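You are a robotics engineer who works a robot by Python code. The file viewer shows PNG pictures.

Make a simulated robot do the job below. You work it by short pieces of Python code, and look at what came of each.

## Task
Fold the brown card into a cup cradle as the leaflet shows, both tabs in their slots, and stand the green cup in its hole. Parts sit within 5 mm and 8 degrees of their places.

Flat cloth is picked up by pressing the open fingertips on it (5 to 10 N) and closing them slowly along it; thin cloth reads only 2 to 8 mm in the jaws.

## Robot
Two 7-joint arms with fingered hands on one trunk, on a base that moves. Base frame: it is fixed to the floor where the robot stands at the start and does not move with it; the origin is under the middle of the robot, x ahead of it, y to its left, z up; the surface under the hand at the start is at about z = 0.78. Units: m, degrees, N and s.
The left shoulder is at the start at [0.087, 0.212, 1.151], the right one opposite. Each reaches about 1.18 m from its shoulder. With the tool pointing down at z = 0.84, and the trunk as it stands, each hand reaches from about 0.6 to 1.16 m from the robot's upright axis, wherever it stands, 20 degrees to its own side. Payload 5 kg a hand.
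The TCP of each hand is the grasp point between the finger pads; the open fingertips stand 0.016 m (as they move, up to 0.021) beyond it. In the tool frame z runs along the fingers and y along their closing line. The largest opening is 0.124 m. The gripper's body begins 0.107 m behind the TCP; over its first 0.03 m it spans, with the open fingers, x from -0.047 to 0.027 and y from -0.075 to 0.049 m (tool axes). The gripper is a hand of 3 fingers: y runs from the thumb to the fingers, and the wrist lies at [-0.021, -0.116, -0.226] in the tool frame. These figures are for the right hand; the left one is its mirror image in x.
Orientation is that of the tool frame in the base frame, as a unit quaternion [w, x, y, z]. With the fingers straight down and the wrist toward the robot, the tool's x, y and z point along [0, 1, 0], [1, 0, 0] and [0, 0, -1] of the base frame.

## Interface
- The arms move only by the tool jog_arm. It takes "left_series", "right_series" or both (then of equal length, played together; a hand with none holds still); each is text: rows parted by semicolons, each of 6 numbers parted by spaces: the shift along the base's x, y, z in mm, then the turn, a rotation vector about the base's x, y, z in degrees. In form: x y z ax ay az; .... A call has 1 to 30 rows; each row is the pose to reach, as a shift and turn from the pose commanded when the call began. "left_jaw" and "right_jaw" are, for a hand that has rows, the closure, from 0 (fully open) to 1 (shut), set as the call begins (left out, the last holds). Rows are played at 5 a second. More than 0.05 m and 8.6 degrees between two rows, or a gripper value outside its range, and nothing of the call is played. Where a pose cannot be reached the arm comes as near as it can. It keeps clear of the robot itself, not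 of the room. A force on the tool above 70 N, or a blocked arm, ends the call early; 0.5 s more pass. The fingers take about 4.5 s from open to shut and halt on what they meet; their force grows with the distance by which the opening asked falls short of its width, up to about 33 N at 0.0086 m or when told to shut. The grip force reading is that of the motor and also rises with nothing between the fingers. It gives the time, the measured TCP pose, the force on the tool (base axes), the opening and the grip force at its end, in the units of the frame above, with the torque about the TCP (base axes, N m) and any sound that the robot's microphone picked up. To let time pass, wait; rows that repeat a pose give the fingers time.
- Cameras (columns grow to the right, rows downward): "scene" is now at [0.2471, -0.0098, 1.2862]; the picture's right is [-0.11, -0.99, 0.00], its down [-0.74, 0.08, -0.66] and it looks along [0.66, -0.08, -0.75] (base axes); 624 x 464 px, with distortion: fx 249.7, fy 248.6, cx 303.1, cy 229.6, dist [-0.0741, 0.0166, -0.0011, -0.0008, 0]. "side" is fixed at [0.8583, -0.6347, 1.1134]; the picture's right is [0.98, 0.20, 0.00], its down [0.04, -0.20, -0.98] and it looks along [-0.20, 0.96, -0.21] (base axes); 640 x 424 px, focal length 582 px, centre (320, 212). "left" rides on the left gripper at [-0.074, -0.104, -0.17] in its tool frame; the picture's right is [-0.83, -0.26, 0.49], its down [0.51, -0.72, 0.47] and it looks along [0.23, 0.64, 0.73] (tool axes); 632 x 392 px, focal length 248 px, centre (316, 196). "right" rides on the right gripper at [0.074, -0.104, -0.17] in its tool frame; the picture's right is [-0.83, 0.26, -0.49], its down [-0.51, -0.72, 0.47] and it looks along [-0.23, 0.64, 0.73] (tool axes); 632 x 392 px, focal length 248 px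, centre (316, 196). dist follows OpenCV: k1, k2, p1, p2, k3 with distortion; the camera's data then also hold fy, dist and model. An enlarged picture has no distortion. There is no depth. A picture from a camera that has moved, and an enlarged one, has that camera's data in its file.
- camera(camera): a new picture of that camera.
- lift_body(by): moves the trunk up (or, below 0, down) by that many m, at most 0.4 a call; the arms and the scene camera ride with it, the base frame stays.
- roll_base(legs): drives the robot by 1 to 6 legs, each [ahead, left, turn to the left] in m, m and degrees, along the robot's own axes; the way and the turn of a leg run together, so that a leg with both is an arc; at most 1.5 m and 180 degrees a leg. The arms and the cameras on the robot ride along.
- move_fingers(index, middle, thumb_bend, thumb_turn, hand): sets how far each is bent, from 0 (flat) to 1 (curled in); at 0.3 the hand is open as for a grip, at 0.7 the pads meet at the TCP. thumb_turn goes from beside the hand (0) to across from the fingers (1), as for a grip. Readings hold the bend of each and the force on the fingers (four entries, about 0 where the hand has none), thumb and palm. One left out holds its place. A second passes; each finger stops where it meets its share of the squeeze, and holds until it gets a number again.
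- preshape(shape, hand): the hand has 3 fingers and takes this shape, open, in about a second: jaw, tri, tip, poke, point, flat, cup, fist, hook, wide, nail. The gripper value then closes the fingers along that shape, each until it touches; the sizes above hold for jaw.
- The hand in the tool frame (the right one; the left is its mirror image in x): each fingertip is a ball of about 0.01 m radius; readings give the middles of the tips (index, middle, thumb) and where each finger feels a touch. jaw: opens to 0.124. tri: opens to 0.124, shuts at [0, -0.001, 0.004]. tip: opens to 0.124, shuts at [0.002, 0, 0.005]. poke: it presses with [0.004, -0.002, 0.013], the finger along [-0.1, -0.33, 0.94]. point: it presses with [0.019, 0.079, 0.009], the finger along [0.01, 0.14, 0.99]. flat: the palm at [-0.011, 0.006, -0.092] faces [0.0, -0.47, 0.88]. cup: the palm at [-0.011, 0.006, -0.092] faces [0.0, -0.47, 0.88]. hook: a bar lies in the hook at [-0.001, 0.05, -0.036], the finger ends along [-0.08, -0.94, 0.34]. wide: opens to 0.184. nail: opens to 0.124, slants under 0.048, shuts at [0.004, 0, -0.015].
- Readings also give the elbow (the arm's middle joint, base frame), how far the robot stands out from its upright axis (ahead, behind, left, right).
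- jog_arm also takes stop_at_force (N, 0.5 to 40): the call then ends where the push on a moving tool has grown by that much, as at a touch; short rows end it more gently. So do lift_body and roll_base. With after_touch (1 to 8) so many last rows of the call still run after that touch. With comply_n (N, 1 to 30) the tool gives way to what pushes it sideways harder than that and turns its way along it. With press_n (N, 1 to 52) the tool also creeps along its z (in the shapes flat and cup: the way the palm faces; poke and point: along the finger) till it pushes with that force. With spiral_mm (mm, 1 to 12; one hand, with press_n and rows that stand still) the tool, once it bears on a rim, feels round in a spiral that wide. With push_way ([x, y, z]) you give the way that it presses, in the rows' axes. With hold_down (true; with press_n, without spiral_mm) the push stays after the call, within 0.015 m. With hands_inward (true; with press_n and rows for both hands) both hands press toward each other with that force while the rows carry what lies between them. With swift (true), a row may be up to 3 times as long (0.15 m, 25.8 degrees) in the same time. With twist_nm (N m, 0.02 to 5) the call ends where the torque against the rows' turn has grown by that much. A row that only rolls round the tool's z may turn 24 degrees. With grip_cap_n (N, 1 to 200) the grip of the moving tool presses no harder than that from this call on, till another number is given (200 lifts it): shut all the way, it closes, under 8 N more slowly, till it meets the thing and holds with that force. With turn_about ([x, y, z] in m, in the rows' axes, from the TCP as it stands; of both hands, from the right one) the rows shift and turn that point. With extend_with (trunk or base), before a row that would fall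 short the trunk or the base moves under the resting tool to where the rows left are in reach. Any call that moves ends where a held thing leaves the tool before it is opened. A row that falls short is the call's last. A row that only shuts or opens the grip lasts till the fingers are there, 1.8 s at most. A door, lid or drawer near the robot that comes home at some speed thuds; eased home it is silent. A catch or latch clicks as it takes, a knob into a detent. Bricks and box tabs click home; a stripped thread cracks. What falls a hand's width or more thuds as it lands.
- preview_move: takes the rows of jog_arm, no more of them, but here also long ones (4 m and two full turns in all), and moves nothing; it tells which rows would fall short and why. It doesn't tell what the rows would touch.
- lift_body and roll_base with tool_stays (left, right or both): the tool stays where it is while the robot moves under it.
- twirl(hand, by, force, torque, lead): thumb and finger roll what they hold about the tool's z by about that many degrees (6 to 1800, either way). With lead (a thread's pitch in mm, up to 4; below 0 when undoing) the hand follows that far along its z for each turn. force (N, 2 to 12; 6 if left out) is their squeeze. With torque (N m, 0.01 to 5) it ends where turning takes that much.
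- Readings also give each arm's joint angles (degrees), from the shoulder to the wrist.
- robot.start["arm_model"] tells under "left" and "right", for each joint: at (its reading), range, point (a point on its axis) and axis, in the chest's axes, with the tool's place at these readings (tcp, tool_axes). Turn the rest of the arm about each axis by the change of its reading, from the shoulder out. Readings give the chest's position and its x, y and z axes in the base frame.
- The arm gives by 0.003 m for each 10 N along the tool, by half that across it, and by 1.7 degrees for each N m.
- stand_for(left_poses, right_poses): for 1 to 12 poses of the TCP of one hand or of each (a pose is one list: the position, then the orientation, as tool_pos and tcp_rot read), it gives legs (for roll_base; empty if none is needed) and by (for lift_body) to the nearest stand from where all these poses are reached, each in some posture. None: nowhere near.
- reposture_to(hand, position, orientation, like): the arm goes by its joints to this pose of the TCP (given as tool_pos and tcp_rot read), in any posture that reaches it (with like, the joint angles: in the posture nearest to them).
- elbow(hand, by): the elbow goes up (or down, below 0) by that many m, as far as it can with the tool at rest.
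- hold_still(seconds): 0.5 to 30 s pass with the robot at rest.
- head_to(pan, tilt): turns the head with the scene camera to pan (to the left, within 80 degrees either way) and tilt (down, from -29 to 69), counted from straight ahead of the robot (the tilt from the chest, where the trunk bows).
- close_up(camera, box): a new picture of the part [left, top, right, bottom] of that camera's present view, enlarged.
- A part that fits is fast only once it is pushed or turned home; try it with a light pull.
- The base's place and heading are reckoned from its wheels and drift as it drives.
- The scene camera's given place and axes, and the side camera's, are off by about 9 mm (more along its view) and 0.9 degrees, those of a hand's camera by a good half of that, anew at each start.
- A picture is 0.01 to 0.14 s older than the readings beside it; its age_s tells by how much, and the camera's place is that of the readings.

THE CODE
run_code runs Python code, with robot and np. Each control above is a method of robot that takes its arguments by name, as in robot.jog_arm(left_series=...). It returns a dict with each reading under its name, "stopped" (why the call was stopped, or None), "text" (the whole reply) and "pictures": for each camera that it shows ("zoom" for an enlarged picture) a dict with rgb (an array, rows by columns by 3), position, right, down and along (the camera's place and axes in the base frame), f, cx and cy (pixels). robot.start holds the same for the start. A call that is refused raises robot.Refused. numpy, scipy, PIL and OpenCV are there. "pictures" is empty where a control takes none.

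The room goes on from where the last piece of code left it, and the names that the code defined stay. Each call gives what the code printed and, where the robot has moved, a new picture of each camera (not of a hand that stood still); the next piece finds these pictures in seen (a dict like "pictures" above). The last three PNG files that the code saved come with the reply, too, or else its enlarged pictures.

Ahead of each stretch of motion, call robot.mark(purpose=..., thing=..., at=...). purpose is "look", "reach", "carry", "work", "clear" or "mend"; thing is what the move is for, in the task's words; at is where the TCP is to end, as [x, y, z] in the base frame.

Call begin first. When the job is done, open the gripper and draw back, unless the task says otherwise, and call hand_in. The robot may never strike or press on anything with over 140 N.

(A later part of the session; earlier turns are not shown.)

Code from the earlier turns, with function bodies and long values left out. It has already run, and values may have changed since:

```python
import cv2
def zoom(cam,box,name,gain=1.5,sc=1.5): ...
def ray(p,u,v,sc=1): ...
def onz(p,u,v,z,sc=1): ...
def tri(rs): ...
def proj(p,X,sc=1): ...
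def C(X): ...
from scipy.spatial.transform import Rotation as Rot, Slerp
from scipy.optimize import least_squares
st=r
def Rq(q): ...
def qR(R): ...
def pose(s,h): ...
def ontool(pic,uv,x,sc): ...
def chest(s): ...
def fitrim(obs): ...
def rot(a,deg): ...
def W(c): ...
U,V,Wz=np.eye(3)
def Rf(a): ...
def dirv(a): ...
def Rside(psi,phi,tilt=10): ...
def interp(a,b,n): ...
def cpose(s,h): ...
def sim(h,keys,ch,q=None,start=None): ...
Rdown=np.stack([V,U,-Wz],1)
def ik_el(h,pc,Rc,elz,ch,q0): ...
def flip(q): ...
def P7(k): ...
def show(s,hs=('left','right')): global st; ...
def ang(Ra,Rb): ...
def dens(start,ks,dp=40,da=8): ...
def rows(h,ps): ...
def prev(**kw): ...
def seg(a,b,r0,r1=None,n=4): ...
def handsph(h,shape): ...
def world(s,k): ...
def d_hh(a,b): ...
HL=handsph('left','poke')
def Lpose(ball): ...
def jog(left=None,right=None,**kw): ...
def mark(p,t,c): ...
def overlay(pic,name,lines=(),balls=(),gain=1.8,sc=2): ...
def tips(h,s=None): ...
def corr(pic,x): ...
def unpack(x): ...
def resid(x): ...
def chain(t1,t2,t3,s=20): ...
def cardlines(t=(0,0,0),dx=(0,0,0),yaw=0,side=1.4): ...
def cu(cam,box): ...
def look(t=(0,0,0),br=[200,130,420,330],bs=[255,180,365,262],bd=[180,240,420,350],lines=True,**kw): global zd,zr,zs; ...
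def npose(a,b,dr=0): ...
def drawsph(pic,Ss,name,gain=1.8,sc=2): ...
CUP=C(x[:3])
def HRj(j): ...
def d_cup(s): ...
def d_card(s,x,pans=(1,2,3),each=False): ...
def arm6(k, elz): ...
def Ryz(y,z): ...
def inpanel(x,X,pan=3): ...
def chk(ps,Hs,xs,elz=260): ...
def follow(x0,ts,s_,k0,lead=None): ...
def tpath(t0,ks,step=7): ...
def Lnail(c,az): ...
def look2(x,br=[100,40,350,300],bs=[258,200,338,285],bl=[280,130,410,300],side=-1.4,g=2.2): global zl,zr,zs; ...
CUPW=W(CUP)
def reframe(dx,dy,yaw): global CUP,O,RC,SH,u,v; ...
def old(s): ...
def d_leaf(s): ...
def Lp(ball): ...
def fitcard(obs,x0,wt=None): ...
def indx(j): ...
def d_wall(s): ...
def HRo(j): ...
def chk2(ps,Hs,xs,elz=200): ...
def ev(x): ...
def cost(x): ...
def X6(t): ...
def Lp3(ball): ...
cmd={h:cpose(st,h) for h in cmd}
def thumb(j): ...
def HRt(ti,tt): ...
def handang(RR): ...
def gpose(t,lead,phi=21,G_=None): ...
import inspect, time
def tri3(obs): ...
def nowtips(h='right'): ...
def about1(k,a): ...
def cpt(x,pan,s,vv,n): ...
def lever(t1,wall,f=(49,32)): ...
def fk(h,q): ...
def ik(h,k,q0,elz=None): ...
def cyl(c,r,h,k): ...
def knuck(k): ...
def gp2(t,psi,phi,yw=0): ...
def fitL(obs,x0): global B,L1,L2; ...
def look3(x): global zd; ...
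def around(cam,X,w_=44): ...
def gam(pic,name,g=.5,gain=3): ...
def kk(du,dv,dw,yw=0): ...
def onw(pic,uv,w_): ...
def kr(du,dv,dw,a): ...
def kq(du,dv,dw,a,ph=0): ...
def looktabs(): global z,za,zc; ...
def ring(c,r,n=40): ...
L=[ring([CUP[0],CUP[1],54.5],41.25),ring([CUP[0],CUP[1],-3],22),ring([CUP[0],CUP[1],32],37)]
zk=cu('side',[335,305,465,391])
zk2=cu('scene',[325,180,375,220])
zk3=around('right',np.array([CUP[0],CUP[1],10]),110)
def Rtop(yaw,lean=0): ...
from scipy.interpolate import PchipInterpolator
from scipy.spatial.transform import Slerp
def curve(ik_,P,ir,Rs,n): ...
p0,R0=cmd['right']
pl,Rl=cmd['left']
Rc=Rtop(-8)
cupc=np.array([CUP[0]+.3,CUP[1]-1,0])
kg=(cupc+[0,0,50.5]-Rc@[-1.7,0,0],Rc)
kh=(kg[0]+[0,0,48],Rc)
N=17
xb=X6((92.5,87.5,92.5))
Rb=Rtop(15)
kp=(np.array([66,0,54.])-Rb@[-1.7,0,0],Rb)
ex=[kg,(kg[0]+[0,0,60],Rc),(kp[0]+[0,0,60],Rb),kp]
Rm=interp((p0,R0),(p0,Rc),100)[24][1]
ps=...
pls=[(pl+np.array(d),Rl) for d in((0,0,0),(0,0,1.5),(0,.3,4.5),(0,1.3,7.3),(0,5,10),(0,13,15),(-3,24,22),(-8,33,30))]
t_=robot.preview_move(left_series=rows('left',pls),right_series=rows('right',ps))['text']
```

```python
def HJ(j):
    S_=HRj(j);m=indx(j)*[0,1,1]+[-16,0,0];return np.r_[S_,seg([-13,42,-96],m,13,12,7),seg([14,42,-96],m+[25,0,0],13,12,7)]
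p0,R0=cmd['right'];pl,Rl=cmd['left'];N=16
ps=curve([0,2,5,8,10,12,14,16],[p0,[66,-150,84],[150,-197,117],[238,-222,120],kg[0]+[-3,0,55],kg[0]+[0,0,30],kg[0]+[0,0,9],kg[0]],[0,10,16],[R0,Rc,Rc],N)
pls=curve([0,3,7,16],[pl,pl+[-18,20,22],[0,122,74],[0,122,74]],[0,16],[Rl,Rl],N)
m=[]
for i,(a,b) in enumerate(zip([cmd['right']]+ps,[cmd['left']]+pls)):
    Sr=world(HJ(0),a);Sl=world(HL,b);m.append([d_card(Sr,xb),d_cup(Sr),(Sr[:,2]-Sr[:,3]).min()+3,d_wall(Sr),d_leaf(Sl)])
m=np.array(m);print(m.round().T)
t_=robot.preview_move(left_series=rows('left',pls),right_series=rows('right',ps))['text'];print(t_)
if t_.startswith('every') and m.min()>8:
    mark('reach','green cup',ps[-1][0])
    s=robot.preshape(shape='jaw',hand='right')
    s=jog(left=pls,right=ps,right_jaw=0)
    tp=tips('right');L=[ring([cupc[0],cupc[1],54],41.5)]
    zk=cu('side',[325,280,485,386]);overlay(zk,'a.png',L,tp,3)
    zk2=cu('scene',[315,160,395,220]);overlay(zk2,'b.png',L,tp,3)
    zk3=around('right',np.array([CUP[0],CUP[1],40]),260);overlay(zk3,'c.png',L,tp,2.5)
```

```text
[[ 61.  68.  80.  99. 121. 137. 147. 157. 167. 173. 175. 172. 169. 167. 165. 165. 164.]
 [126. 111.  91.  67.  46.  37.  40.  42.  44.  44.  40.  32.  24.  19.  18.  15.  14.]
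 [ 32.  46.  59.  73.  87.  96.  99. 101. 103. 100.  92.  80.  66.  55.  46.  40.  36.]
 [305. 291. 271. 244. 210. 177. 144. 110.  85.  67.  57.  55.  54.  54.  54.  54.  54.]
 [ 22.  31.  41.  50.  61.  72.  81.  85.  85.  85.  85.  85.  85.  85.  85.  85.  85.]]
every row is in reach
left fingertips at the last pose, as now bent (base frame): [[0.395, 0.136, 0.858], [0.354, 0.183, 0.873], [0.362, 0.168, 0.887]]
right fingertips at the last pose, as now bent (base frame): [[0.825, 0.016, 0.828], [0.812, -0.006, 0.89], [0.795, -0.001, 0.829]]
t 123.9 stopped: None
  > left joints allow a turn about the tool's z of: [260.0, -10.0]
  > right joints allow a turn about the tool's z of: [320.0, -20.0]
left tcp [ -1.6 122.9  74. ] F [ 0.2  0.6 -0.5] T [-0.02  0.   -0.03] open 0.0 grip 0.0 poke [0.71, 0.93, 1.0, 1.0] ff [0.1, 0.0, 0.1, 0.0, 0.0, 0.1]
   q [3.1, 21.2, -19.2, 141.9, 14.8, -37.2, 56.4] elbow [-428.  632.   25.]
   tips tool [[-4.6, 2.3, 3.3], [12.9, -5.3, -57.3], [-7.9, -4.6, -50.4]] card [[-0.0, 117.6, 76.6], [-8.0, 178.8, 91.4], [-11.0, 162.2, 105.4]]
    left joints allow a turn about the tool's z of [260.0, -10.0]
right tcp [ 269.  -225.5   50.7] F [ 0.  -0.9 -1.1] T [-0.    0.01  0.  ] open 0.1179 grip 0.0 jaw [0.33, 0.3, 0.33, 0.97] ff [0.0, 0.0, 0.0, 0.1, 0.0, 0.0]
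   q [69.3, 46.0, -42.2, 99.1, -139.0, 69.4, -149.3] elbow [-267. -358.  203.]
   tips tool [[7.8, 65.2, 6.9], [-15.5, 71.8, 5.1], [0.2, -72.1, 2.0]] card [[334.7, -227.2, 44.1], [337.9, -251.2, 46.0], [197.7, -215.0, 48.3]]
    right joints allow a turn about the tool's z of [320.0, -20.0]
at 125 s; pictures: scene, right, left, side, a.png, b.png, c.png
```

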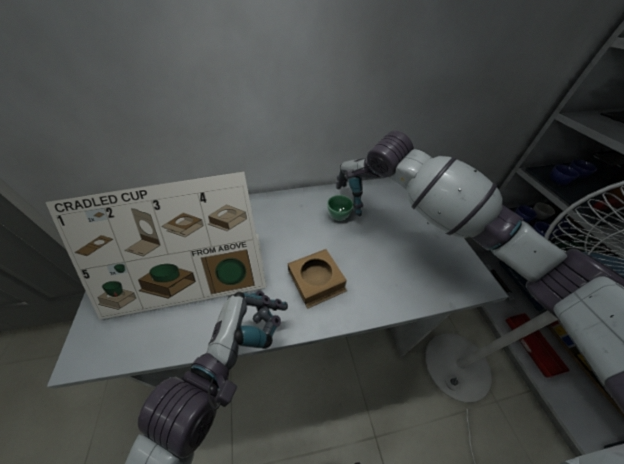

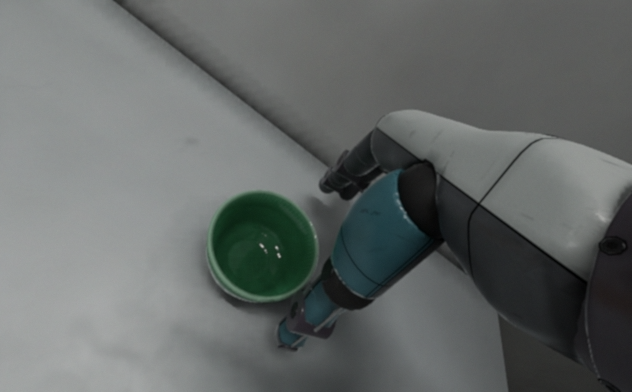

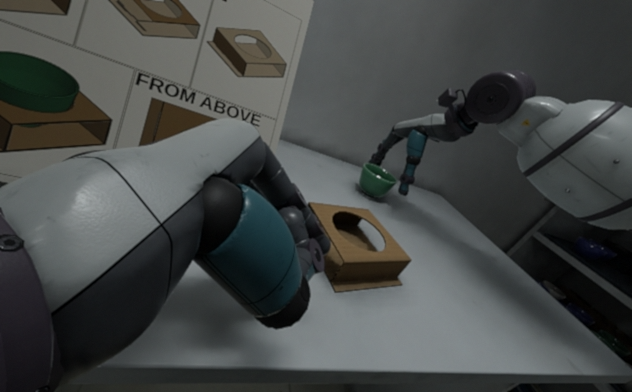

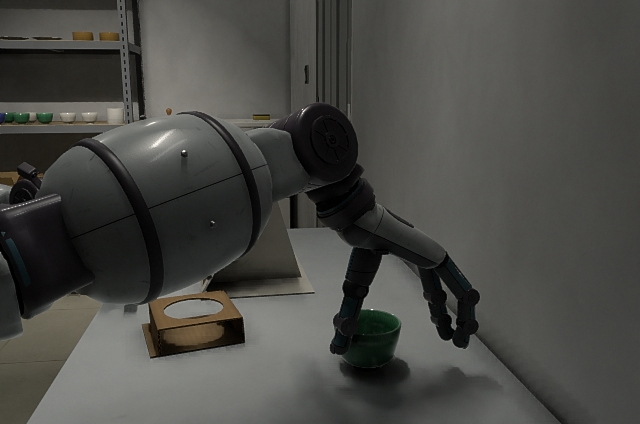

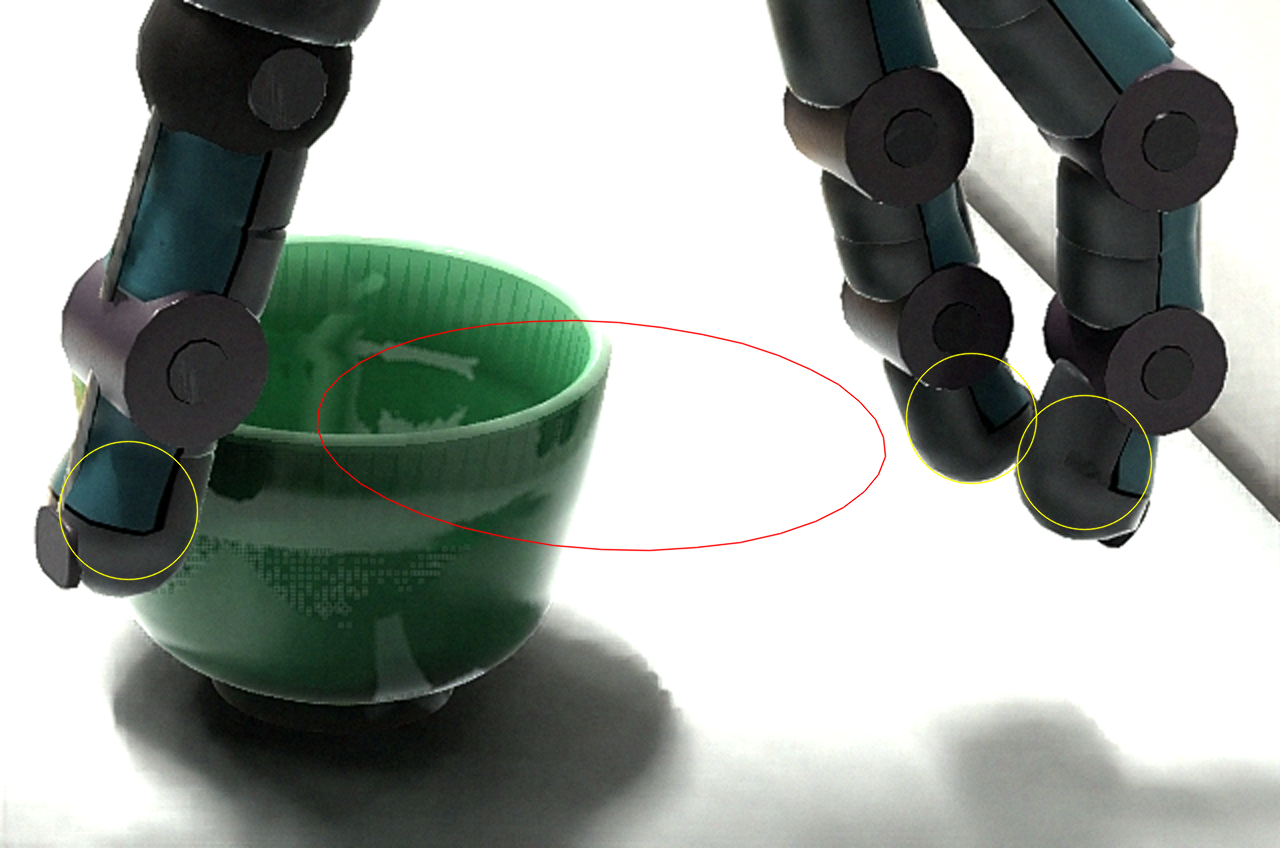

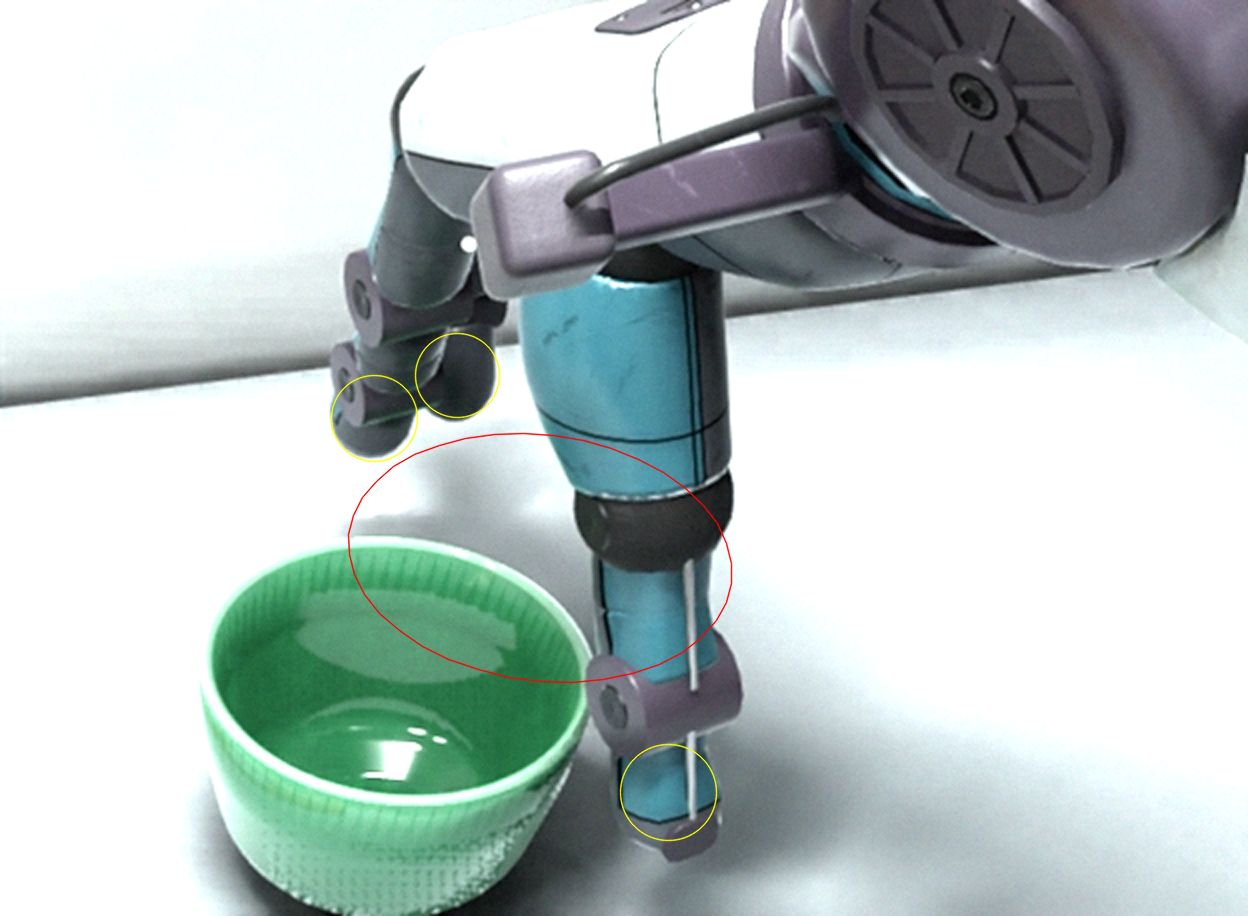

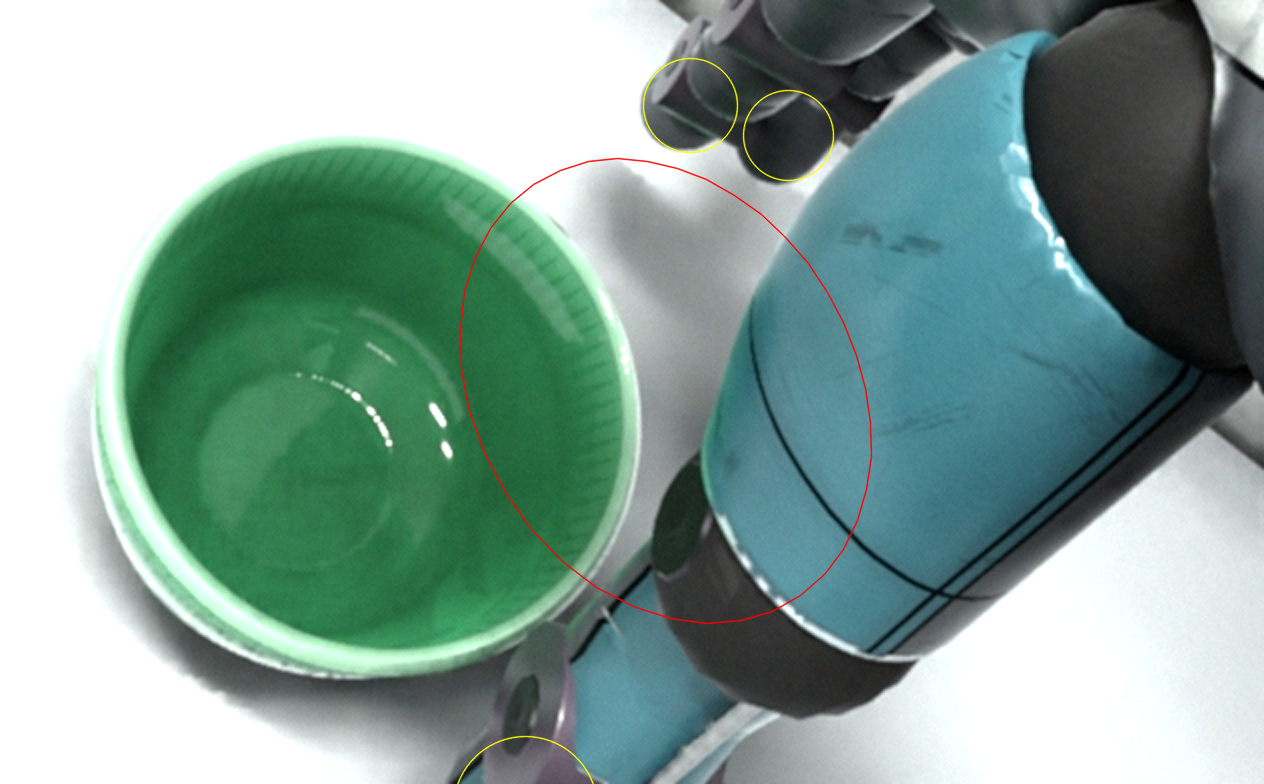

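```python
zk3b=around('right',np.array([CUP[0],CUP[1],40]),260);print('picture change',np.abs(cv2.GaussianBlur(zk3b['rgb'].astype(float),(0,0),2)-cv2.GaussianBlur(zk3['rgb'].astype(float),(0,0),2)).max())
xr,e=fitrim([(zk3,2,[(350,135),(640,420),(380,677),(104,385),(560,228),(170,205),(570,592),(180,590)]),(zk2,2,[(390,537),(200,670),(410,806),(592,690)]),(zk,2,[(350,236),(611,350),(350,446)])])
cn=C(xr[:3]);print(cn.round(1),xr[3]*1000,e*1000,'shift',(cn-CUP).round(1))
for pic,uvs in((zk3,[(350,135),(640,420),(380,677),(104,385),(560,228),(170,205),(570,592),(180,590)]),(zk2,[(390,537),(200,670),(410,806),(592,690)])):
    P=np.array([onw(pic,uv,53) for uv in uvs]);r_=least_squares(lambda c:np.hypot(P[:,0]-c[0],P[:,1]-c[1])-c[2],[*cn[:2],41]);print(r_.x.round(1))
print(nowtips().round(1),cmd['right'][0].round(1))
```

```text
picture change 15.72662891348918
[ 249.4 -180.2   53.7] 41.89873322088218 1.5423623073894874 shift [-18.5  46.6  -0.5]
[ 249.1 -180.    42. ]
[ 251.2 -181.2   41.9]
[[ 333.6 -228.2   45. ]
 [ 337.4 -252.7   46. ]
 [ 197.  -216.6   48. ]] [ 268.4 -226.1   50.5]
at 127 s; pictures: scene, side, 431_zoom.png
```

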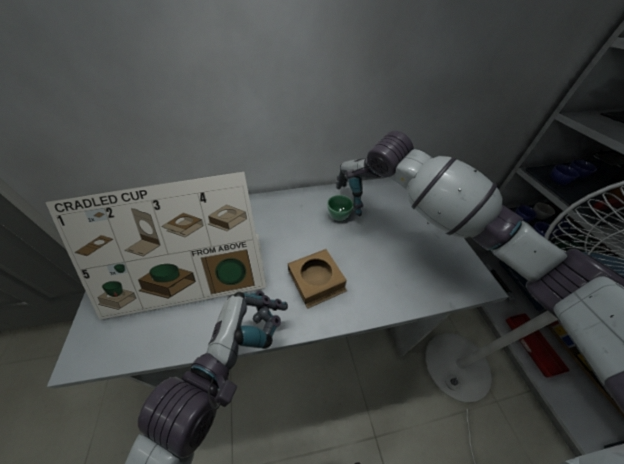

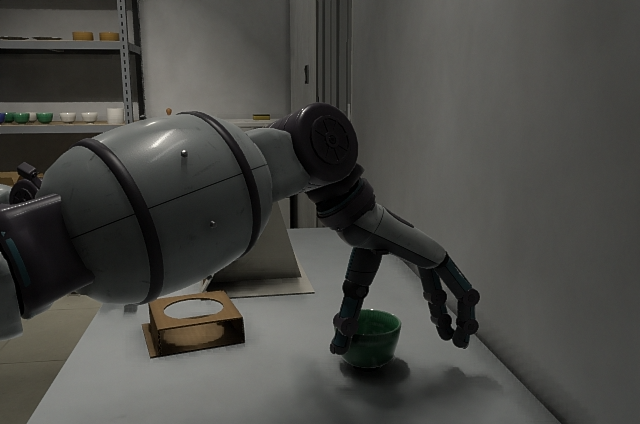

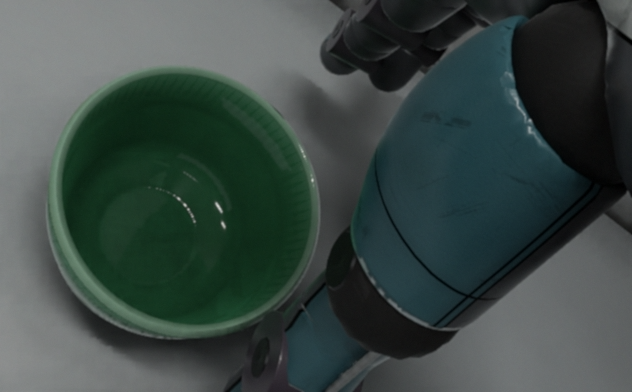

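```python
bl_=lambda p_:cv2.GaussianBlur(p_['rgb'].astype(float),(0,0),2)
prevp=None
for i in range(3):
    z=cu('right',[190,170,330,320]);print(z.get('age_s'),None if prevp is None else np.abs(bl_(z)-bl_(prevp)).max().round(1));prevp=z;time.sleep(.4)
L=[ring([cn[0],cn[1],53.5],42)]
overlay(z,'c.png',L,[],2.5)
zk=cu('side',[315,295,445,381]);overlay(zk,'a.png',L,[],3)
zd=cu('side',[130,280,260,366]);overlay(zd,'b.png',cardlines((90,90,90),(1.5,0,0),side=-1.4)[:4],[],2.5)
```

```text
0.134 None
0.133 6.8
0.128 8.6
at 131 s; pictures: c.png, a.png, b.png
```

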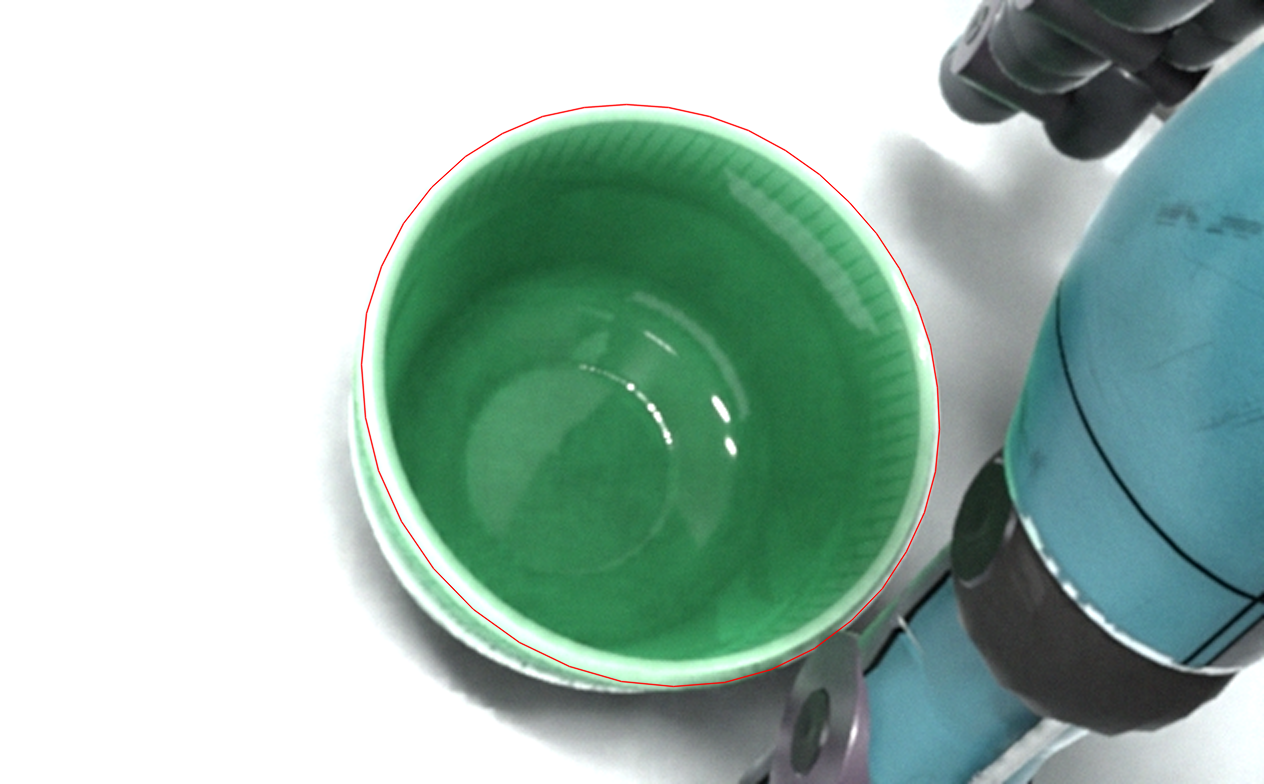

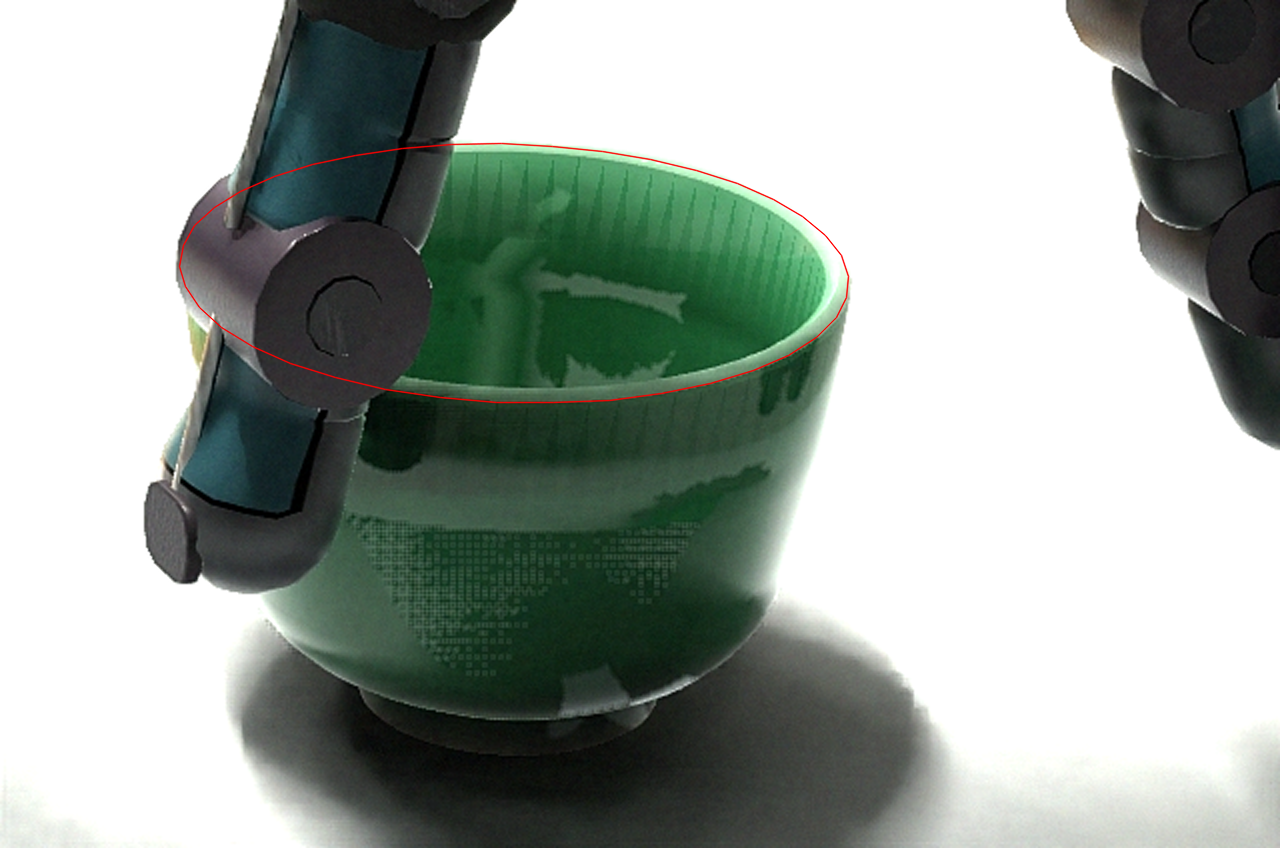

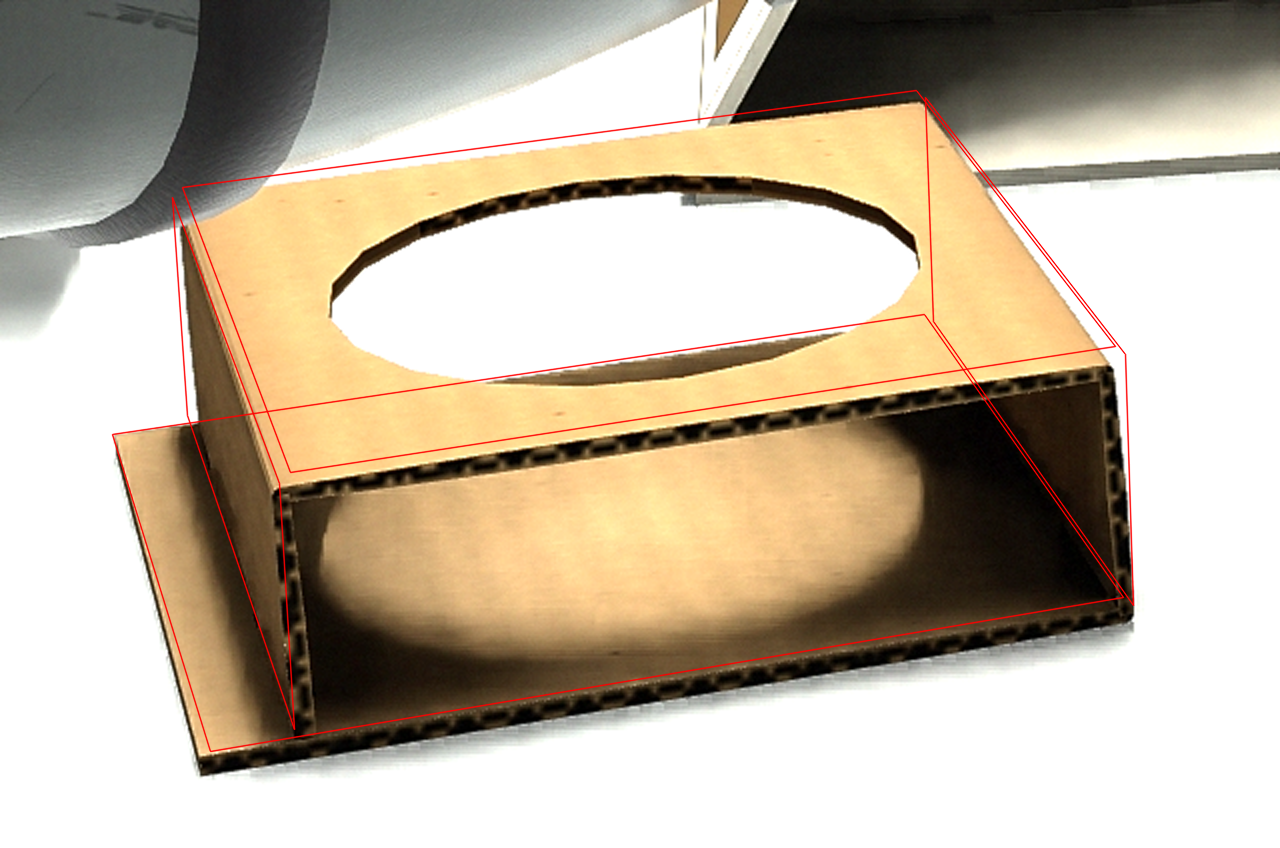

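```python
CUPW=W([249.4,-180.2,53.7]);CUP=C(CUPW);cupc=CUP*[1,1,0]
p0,R0=cmd['right'];kg=(cupc+[0,0,50.5]-Rc@[-1.7,0,0],Rc);d=Rc.T@(kg[0]-p0);print(d.round(1))
ps=[(p0+Rc@(d*[fx,fy,1]),Rc) for fx,fy in((.05,.25),(.25,.6),(.55,.87),(.85,1),(1,1))]
print([round(float(d_cup(world(HJ(.05+.02*i),k)))) for i,k in enumerate([cmd['right']]+ps)])
t_=robot.preview_move(right_series=rows('right',ps))['text'];print(t_)
if t_.startswith('every'):
    mark('reach','green cup',kg[0])
    s=jog(right=ps,right_jaw=.15,stop_at_force=5)
    tp=tips('right');L=[ring([cupc[0],cupc[1],53.5],42)]
    zk=cu('side',[300,275,460,381]);overlay(zk,'a.png',L,tp,3)
    zk3=around('right',np.array([CUP[0],CUP[1],40]),260);overlay(zk3,'c.png',L,tp,2.5)
```

```text
[ 44.5 -25.2   0. ]
[7, 9, 10, 10, 7, 7]
every row is in reach
right fingertips at the last pose, as now bent (base frame): [[0.823, 0.071, 0.827], [0.84, 0.053, 0.828], [0.704, 0.003, 0.83]]
t 135.7 stopped: None
  > right joints allow a turn about the tool's z of: [70.0, -20.0]
left tcp [ -1.5 122.9  73.7] F [0.1 0.2 0.7] T [0.03 0.01 0.  ] open 0.0 grip 0.0 poke [0.71, 0.93, 1.0, 1.0] ff [0.1, 0.0, 0.0, 0.0, 0.0, 0.0]
   q [3.1, 21.2, -19.2, 141.9, 14.8, -37.3, 56.4] elbow [-428.  629.   24.]
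   tips tool [[-4.6, 2.3, 3.3], [12.9, -5.3, -57.3], [-7.9, -4.6, -50.4]] card [[0.0, 117.7, 76.3], [-8.0, 178.9, 91.1], [-11.0, 162.3, 105.1]]
right tcp [ 250.1 -178.3   49.4] F [-0.8 -0.9 -0.5] T [ 0.01  0.   -0.01] open 0.1095 grip 0.0 jaw [0.35, 0.36, 0.36, 0.98] ff [0.0, 0.1, 0.1, 0.0, 0.1, 0.0]
   q [67.7, 45.0, -42.8, 104.8, -142.4, 72.9, -144.4] elbow [-270. -350.  188.]
   tips tool [[8.5, 59.8, 7.0], [-15.0, 62.8, 5.5], [-0.6, -63.7, 4.4]] card [[310.5, -178.5, 42.6], [310.1, -202.2, 44.3], [186.9, -169.8, 44.7]]
    right joints allow a turn about the tool's z of [70.0, -20.0]
at 136 s; pictures: scene, right, side, a.png, c.png
```

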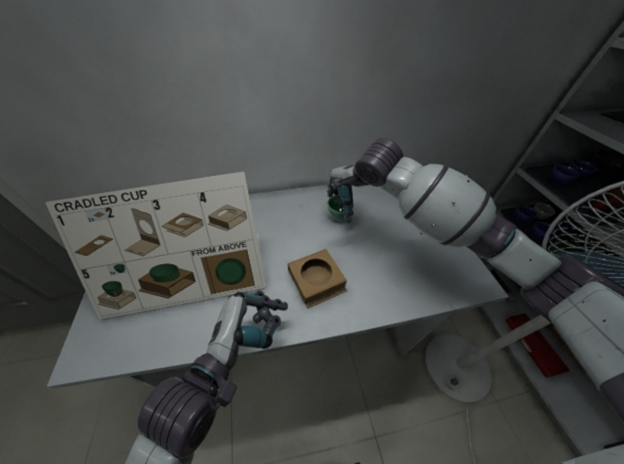

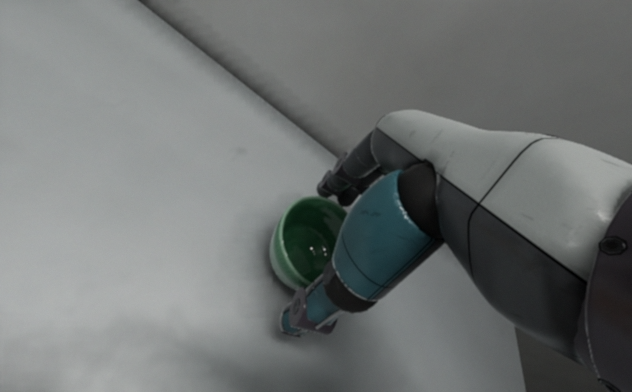

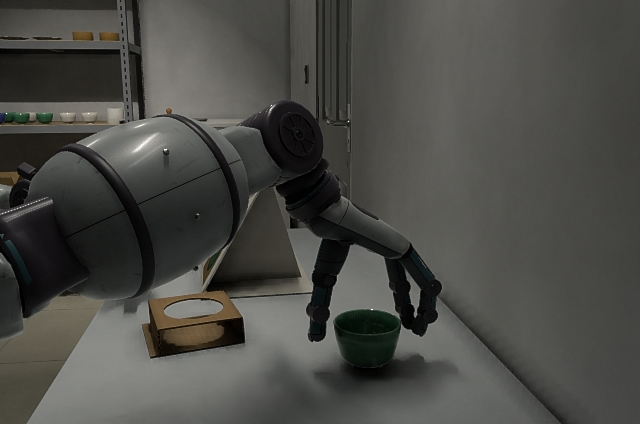

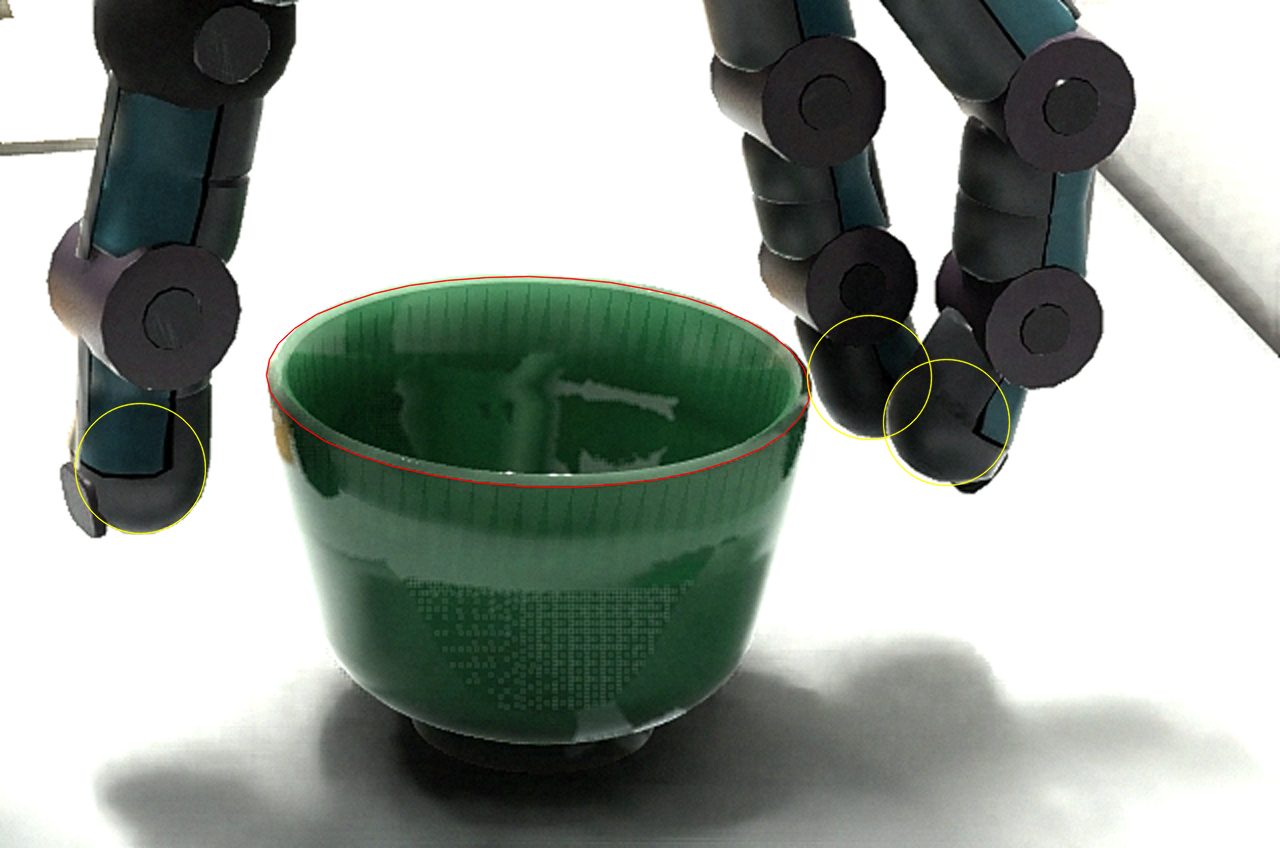

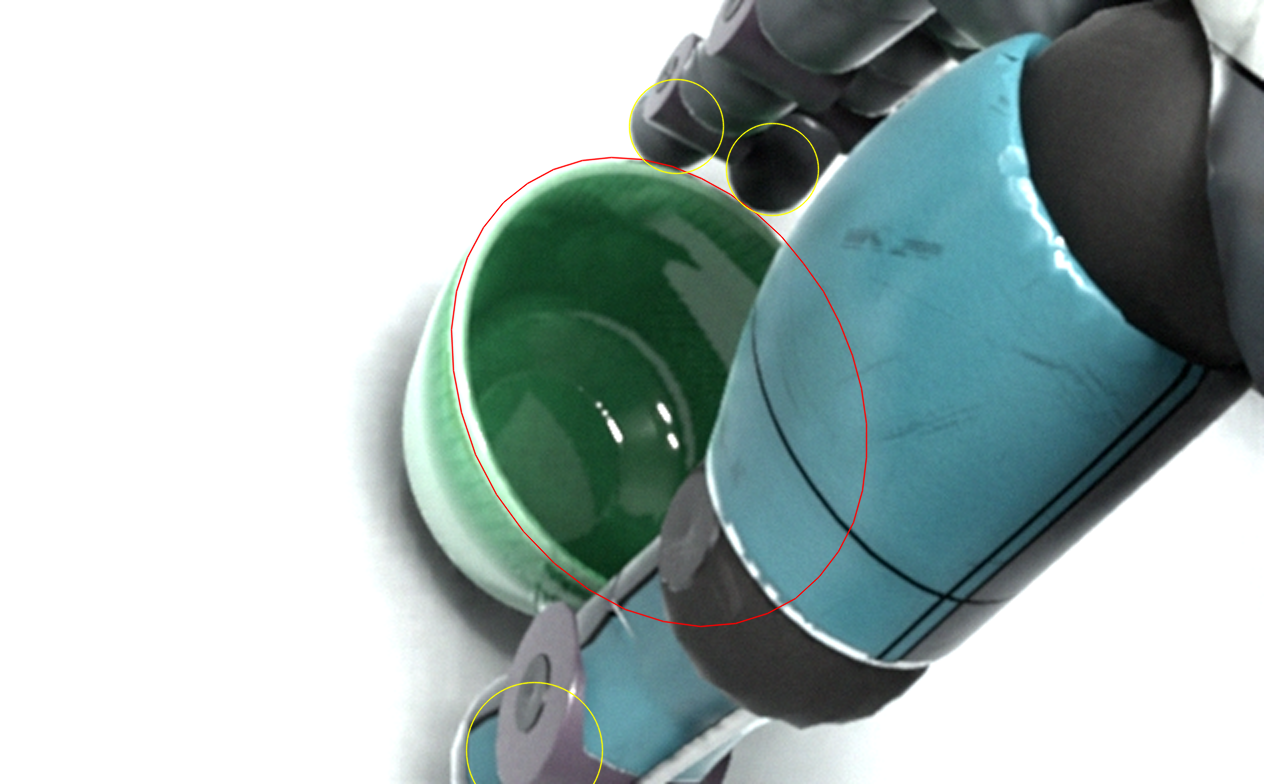

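```python
p0,R0=cmd['right'];k=(p0+[0,-.5,4.2],R0)
mark('reach','green cup',k[0])
s=jog(right=[(p0+[0,-.3,2.5],R0),k,k],right_jaw=1,grip_cap_n=12)
tp=tips('right');L=[ring([cupc[0],cupc[1],53.5],42)]
zk=cu('side',[300,275,460,381]);overlay(zk,'a.png',L,tp,3)
zk3=around('right',np.array([CUP[0],CUP[1],40]),260);overlay(zk3,'c.png',L,tp,2.5)
zs=cu('scene',[275,240,375,320]);overlay(zs,'b.png',[ring([67.5,0,36.3],41.5)],[],2.2)
```

```text
t 136.8 stopped: None
  > right joints allow a turn about the tool's z of: [320.0, -20.0]
left tcp [ -1.6 122.9  73.6] F [ 0.2  0.8 -0.9] T [-0.01 -0.    0.02] open 0.0 grip 0.0 poke [0.71, 0.93, 1.0, 1.0] ff [0.0, 0.1, 0.0, 0.0, 0.0, 0.0]
   q [3.1, 21.2, -19.2, 141.9, 14.8, -37.3, 56.4] elbow [-428.  629.   24.]
   tips tool [[-4.6, 2.3, 3.3], [12.9, -5.3, -57.3], [-7.9, -4.6, -50.4]] card [[-0.0, 117.6, 76.2], [-8.1, 178.8, 91.0], [-11.1, 162.2, 105.0]]
right tcp [ 249.6 -179.1   54.9] F [ 0.4  0.4 -0.9] T [ 0.01  0.01 -0.04] open 0.09 grip 0.0 jaw [0.33, 0.45, 0.44, 0.99] ff [0.1, 0.0, 0.1, 0.1, 0.1, 0.0]
   q [67.9, 45.2, -42.7, 105.0, -142.1, 73.2, -144.5] elbow [-267. -353.  193.]
   tips tool [[9.0, 63.3, 6.1], [-14.8, 49.7, 5.0], [-0.1, -52.5, 2.7]] card [[313.6, -179.3, 49.1], [296.7, -200.9, 50.2], [197.7, -171.7, 51.9]]
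    right joints allow a turn about the tool's z of [320.0, -20.0]
at 137 s; pictures: scene, right, side, a.png, c.png, b.png
```

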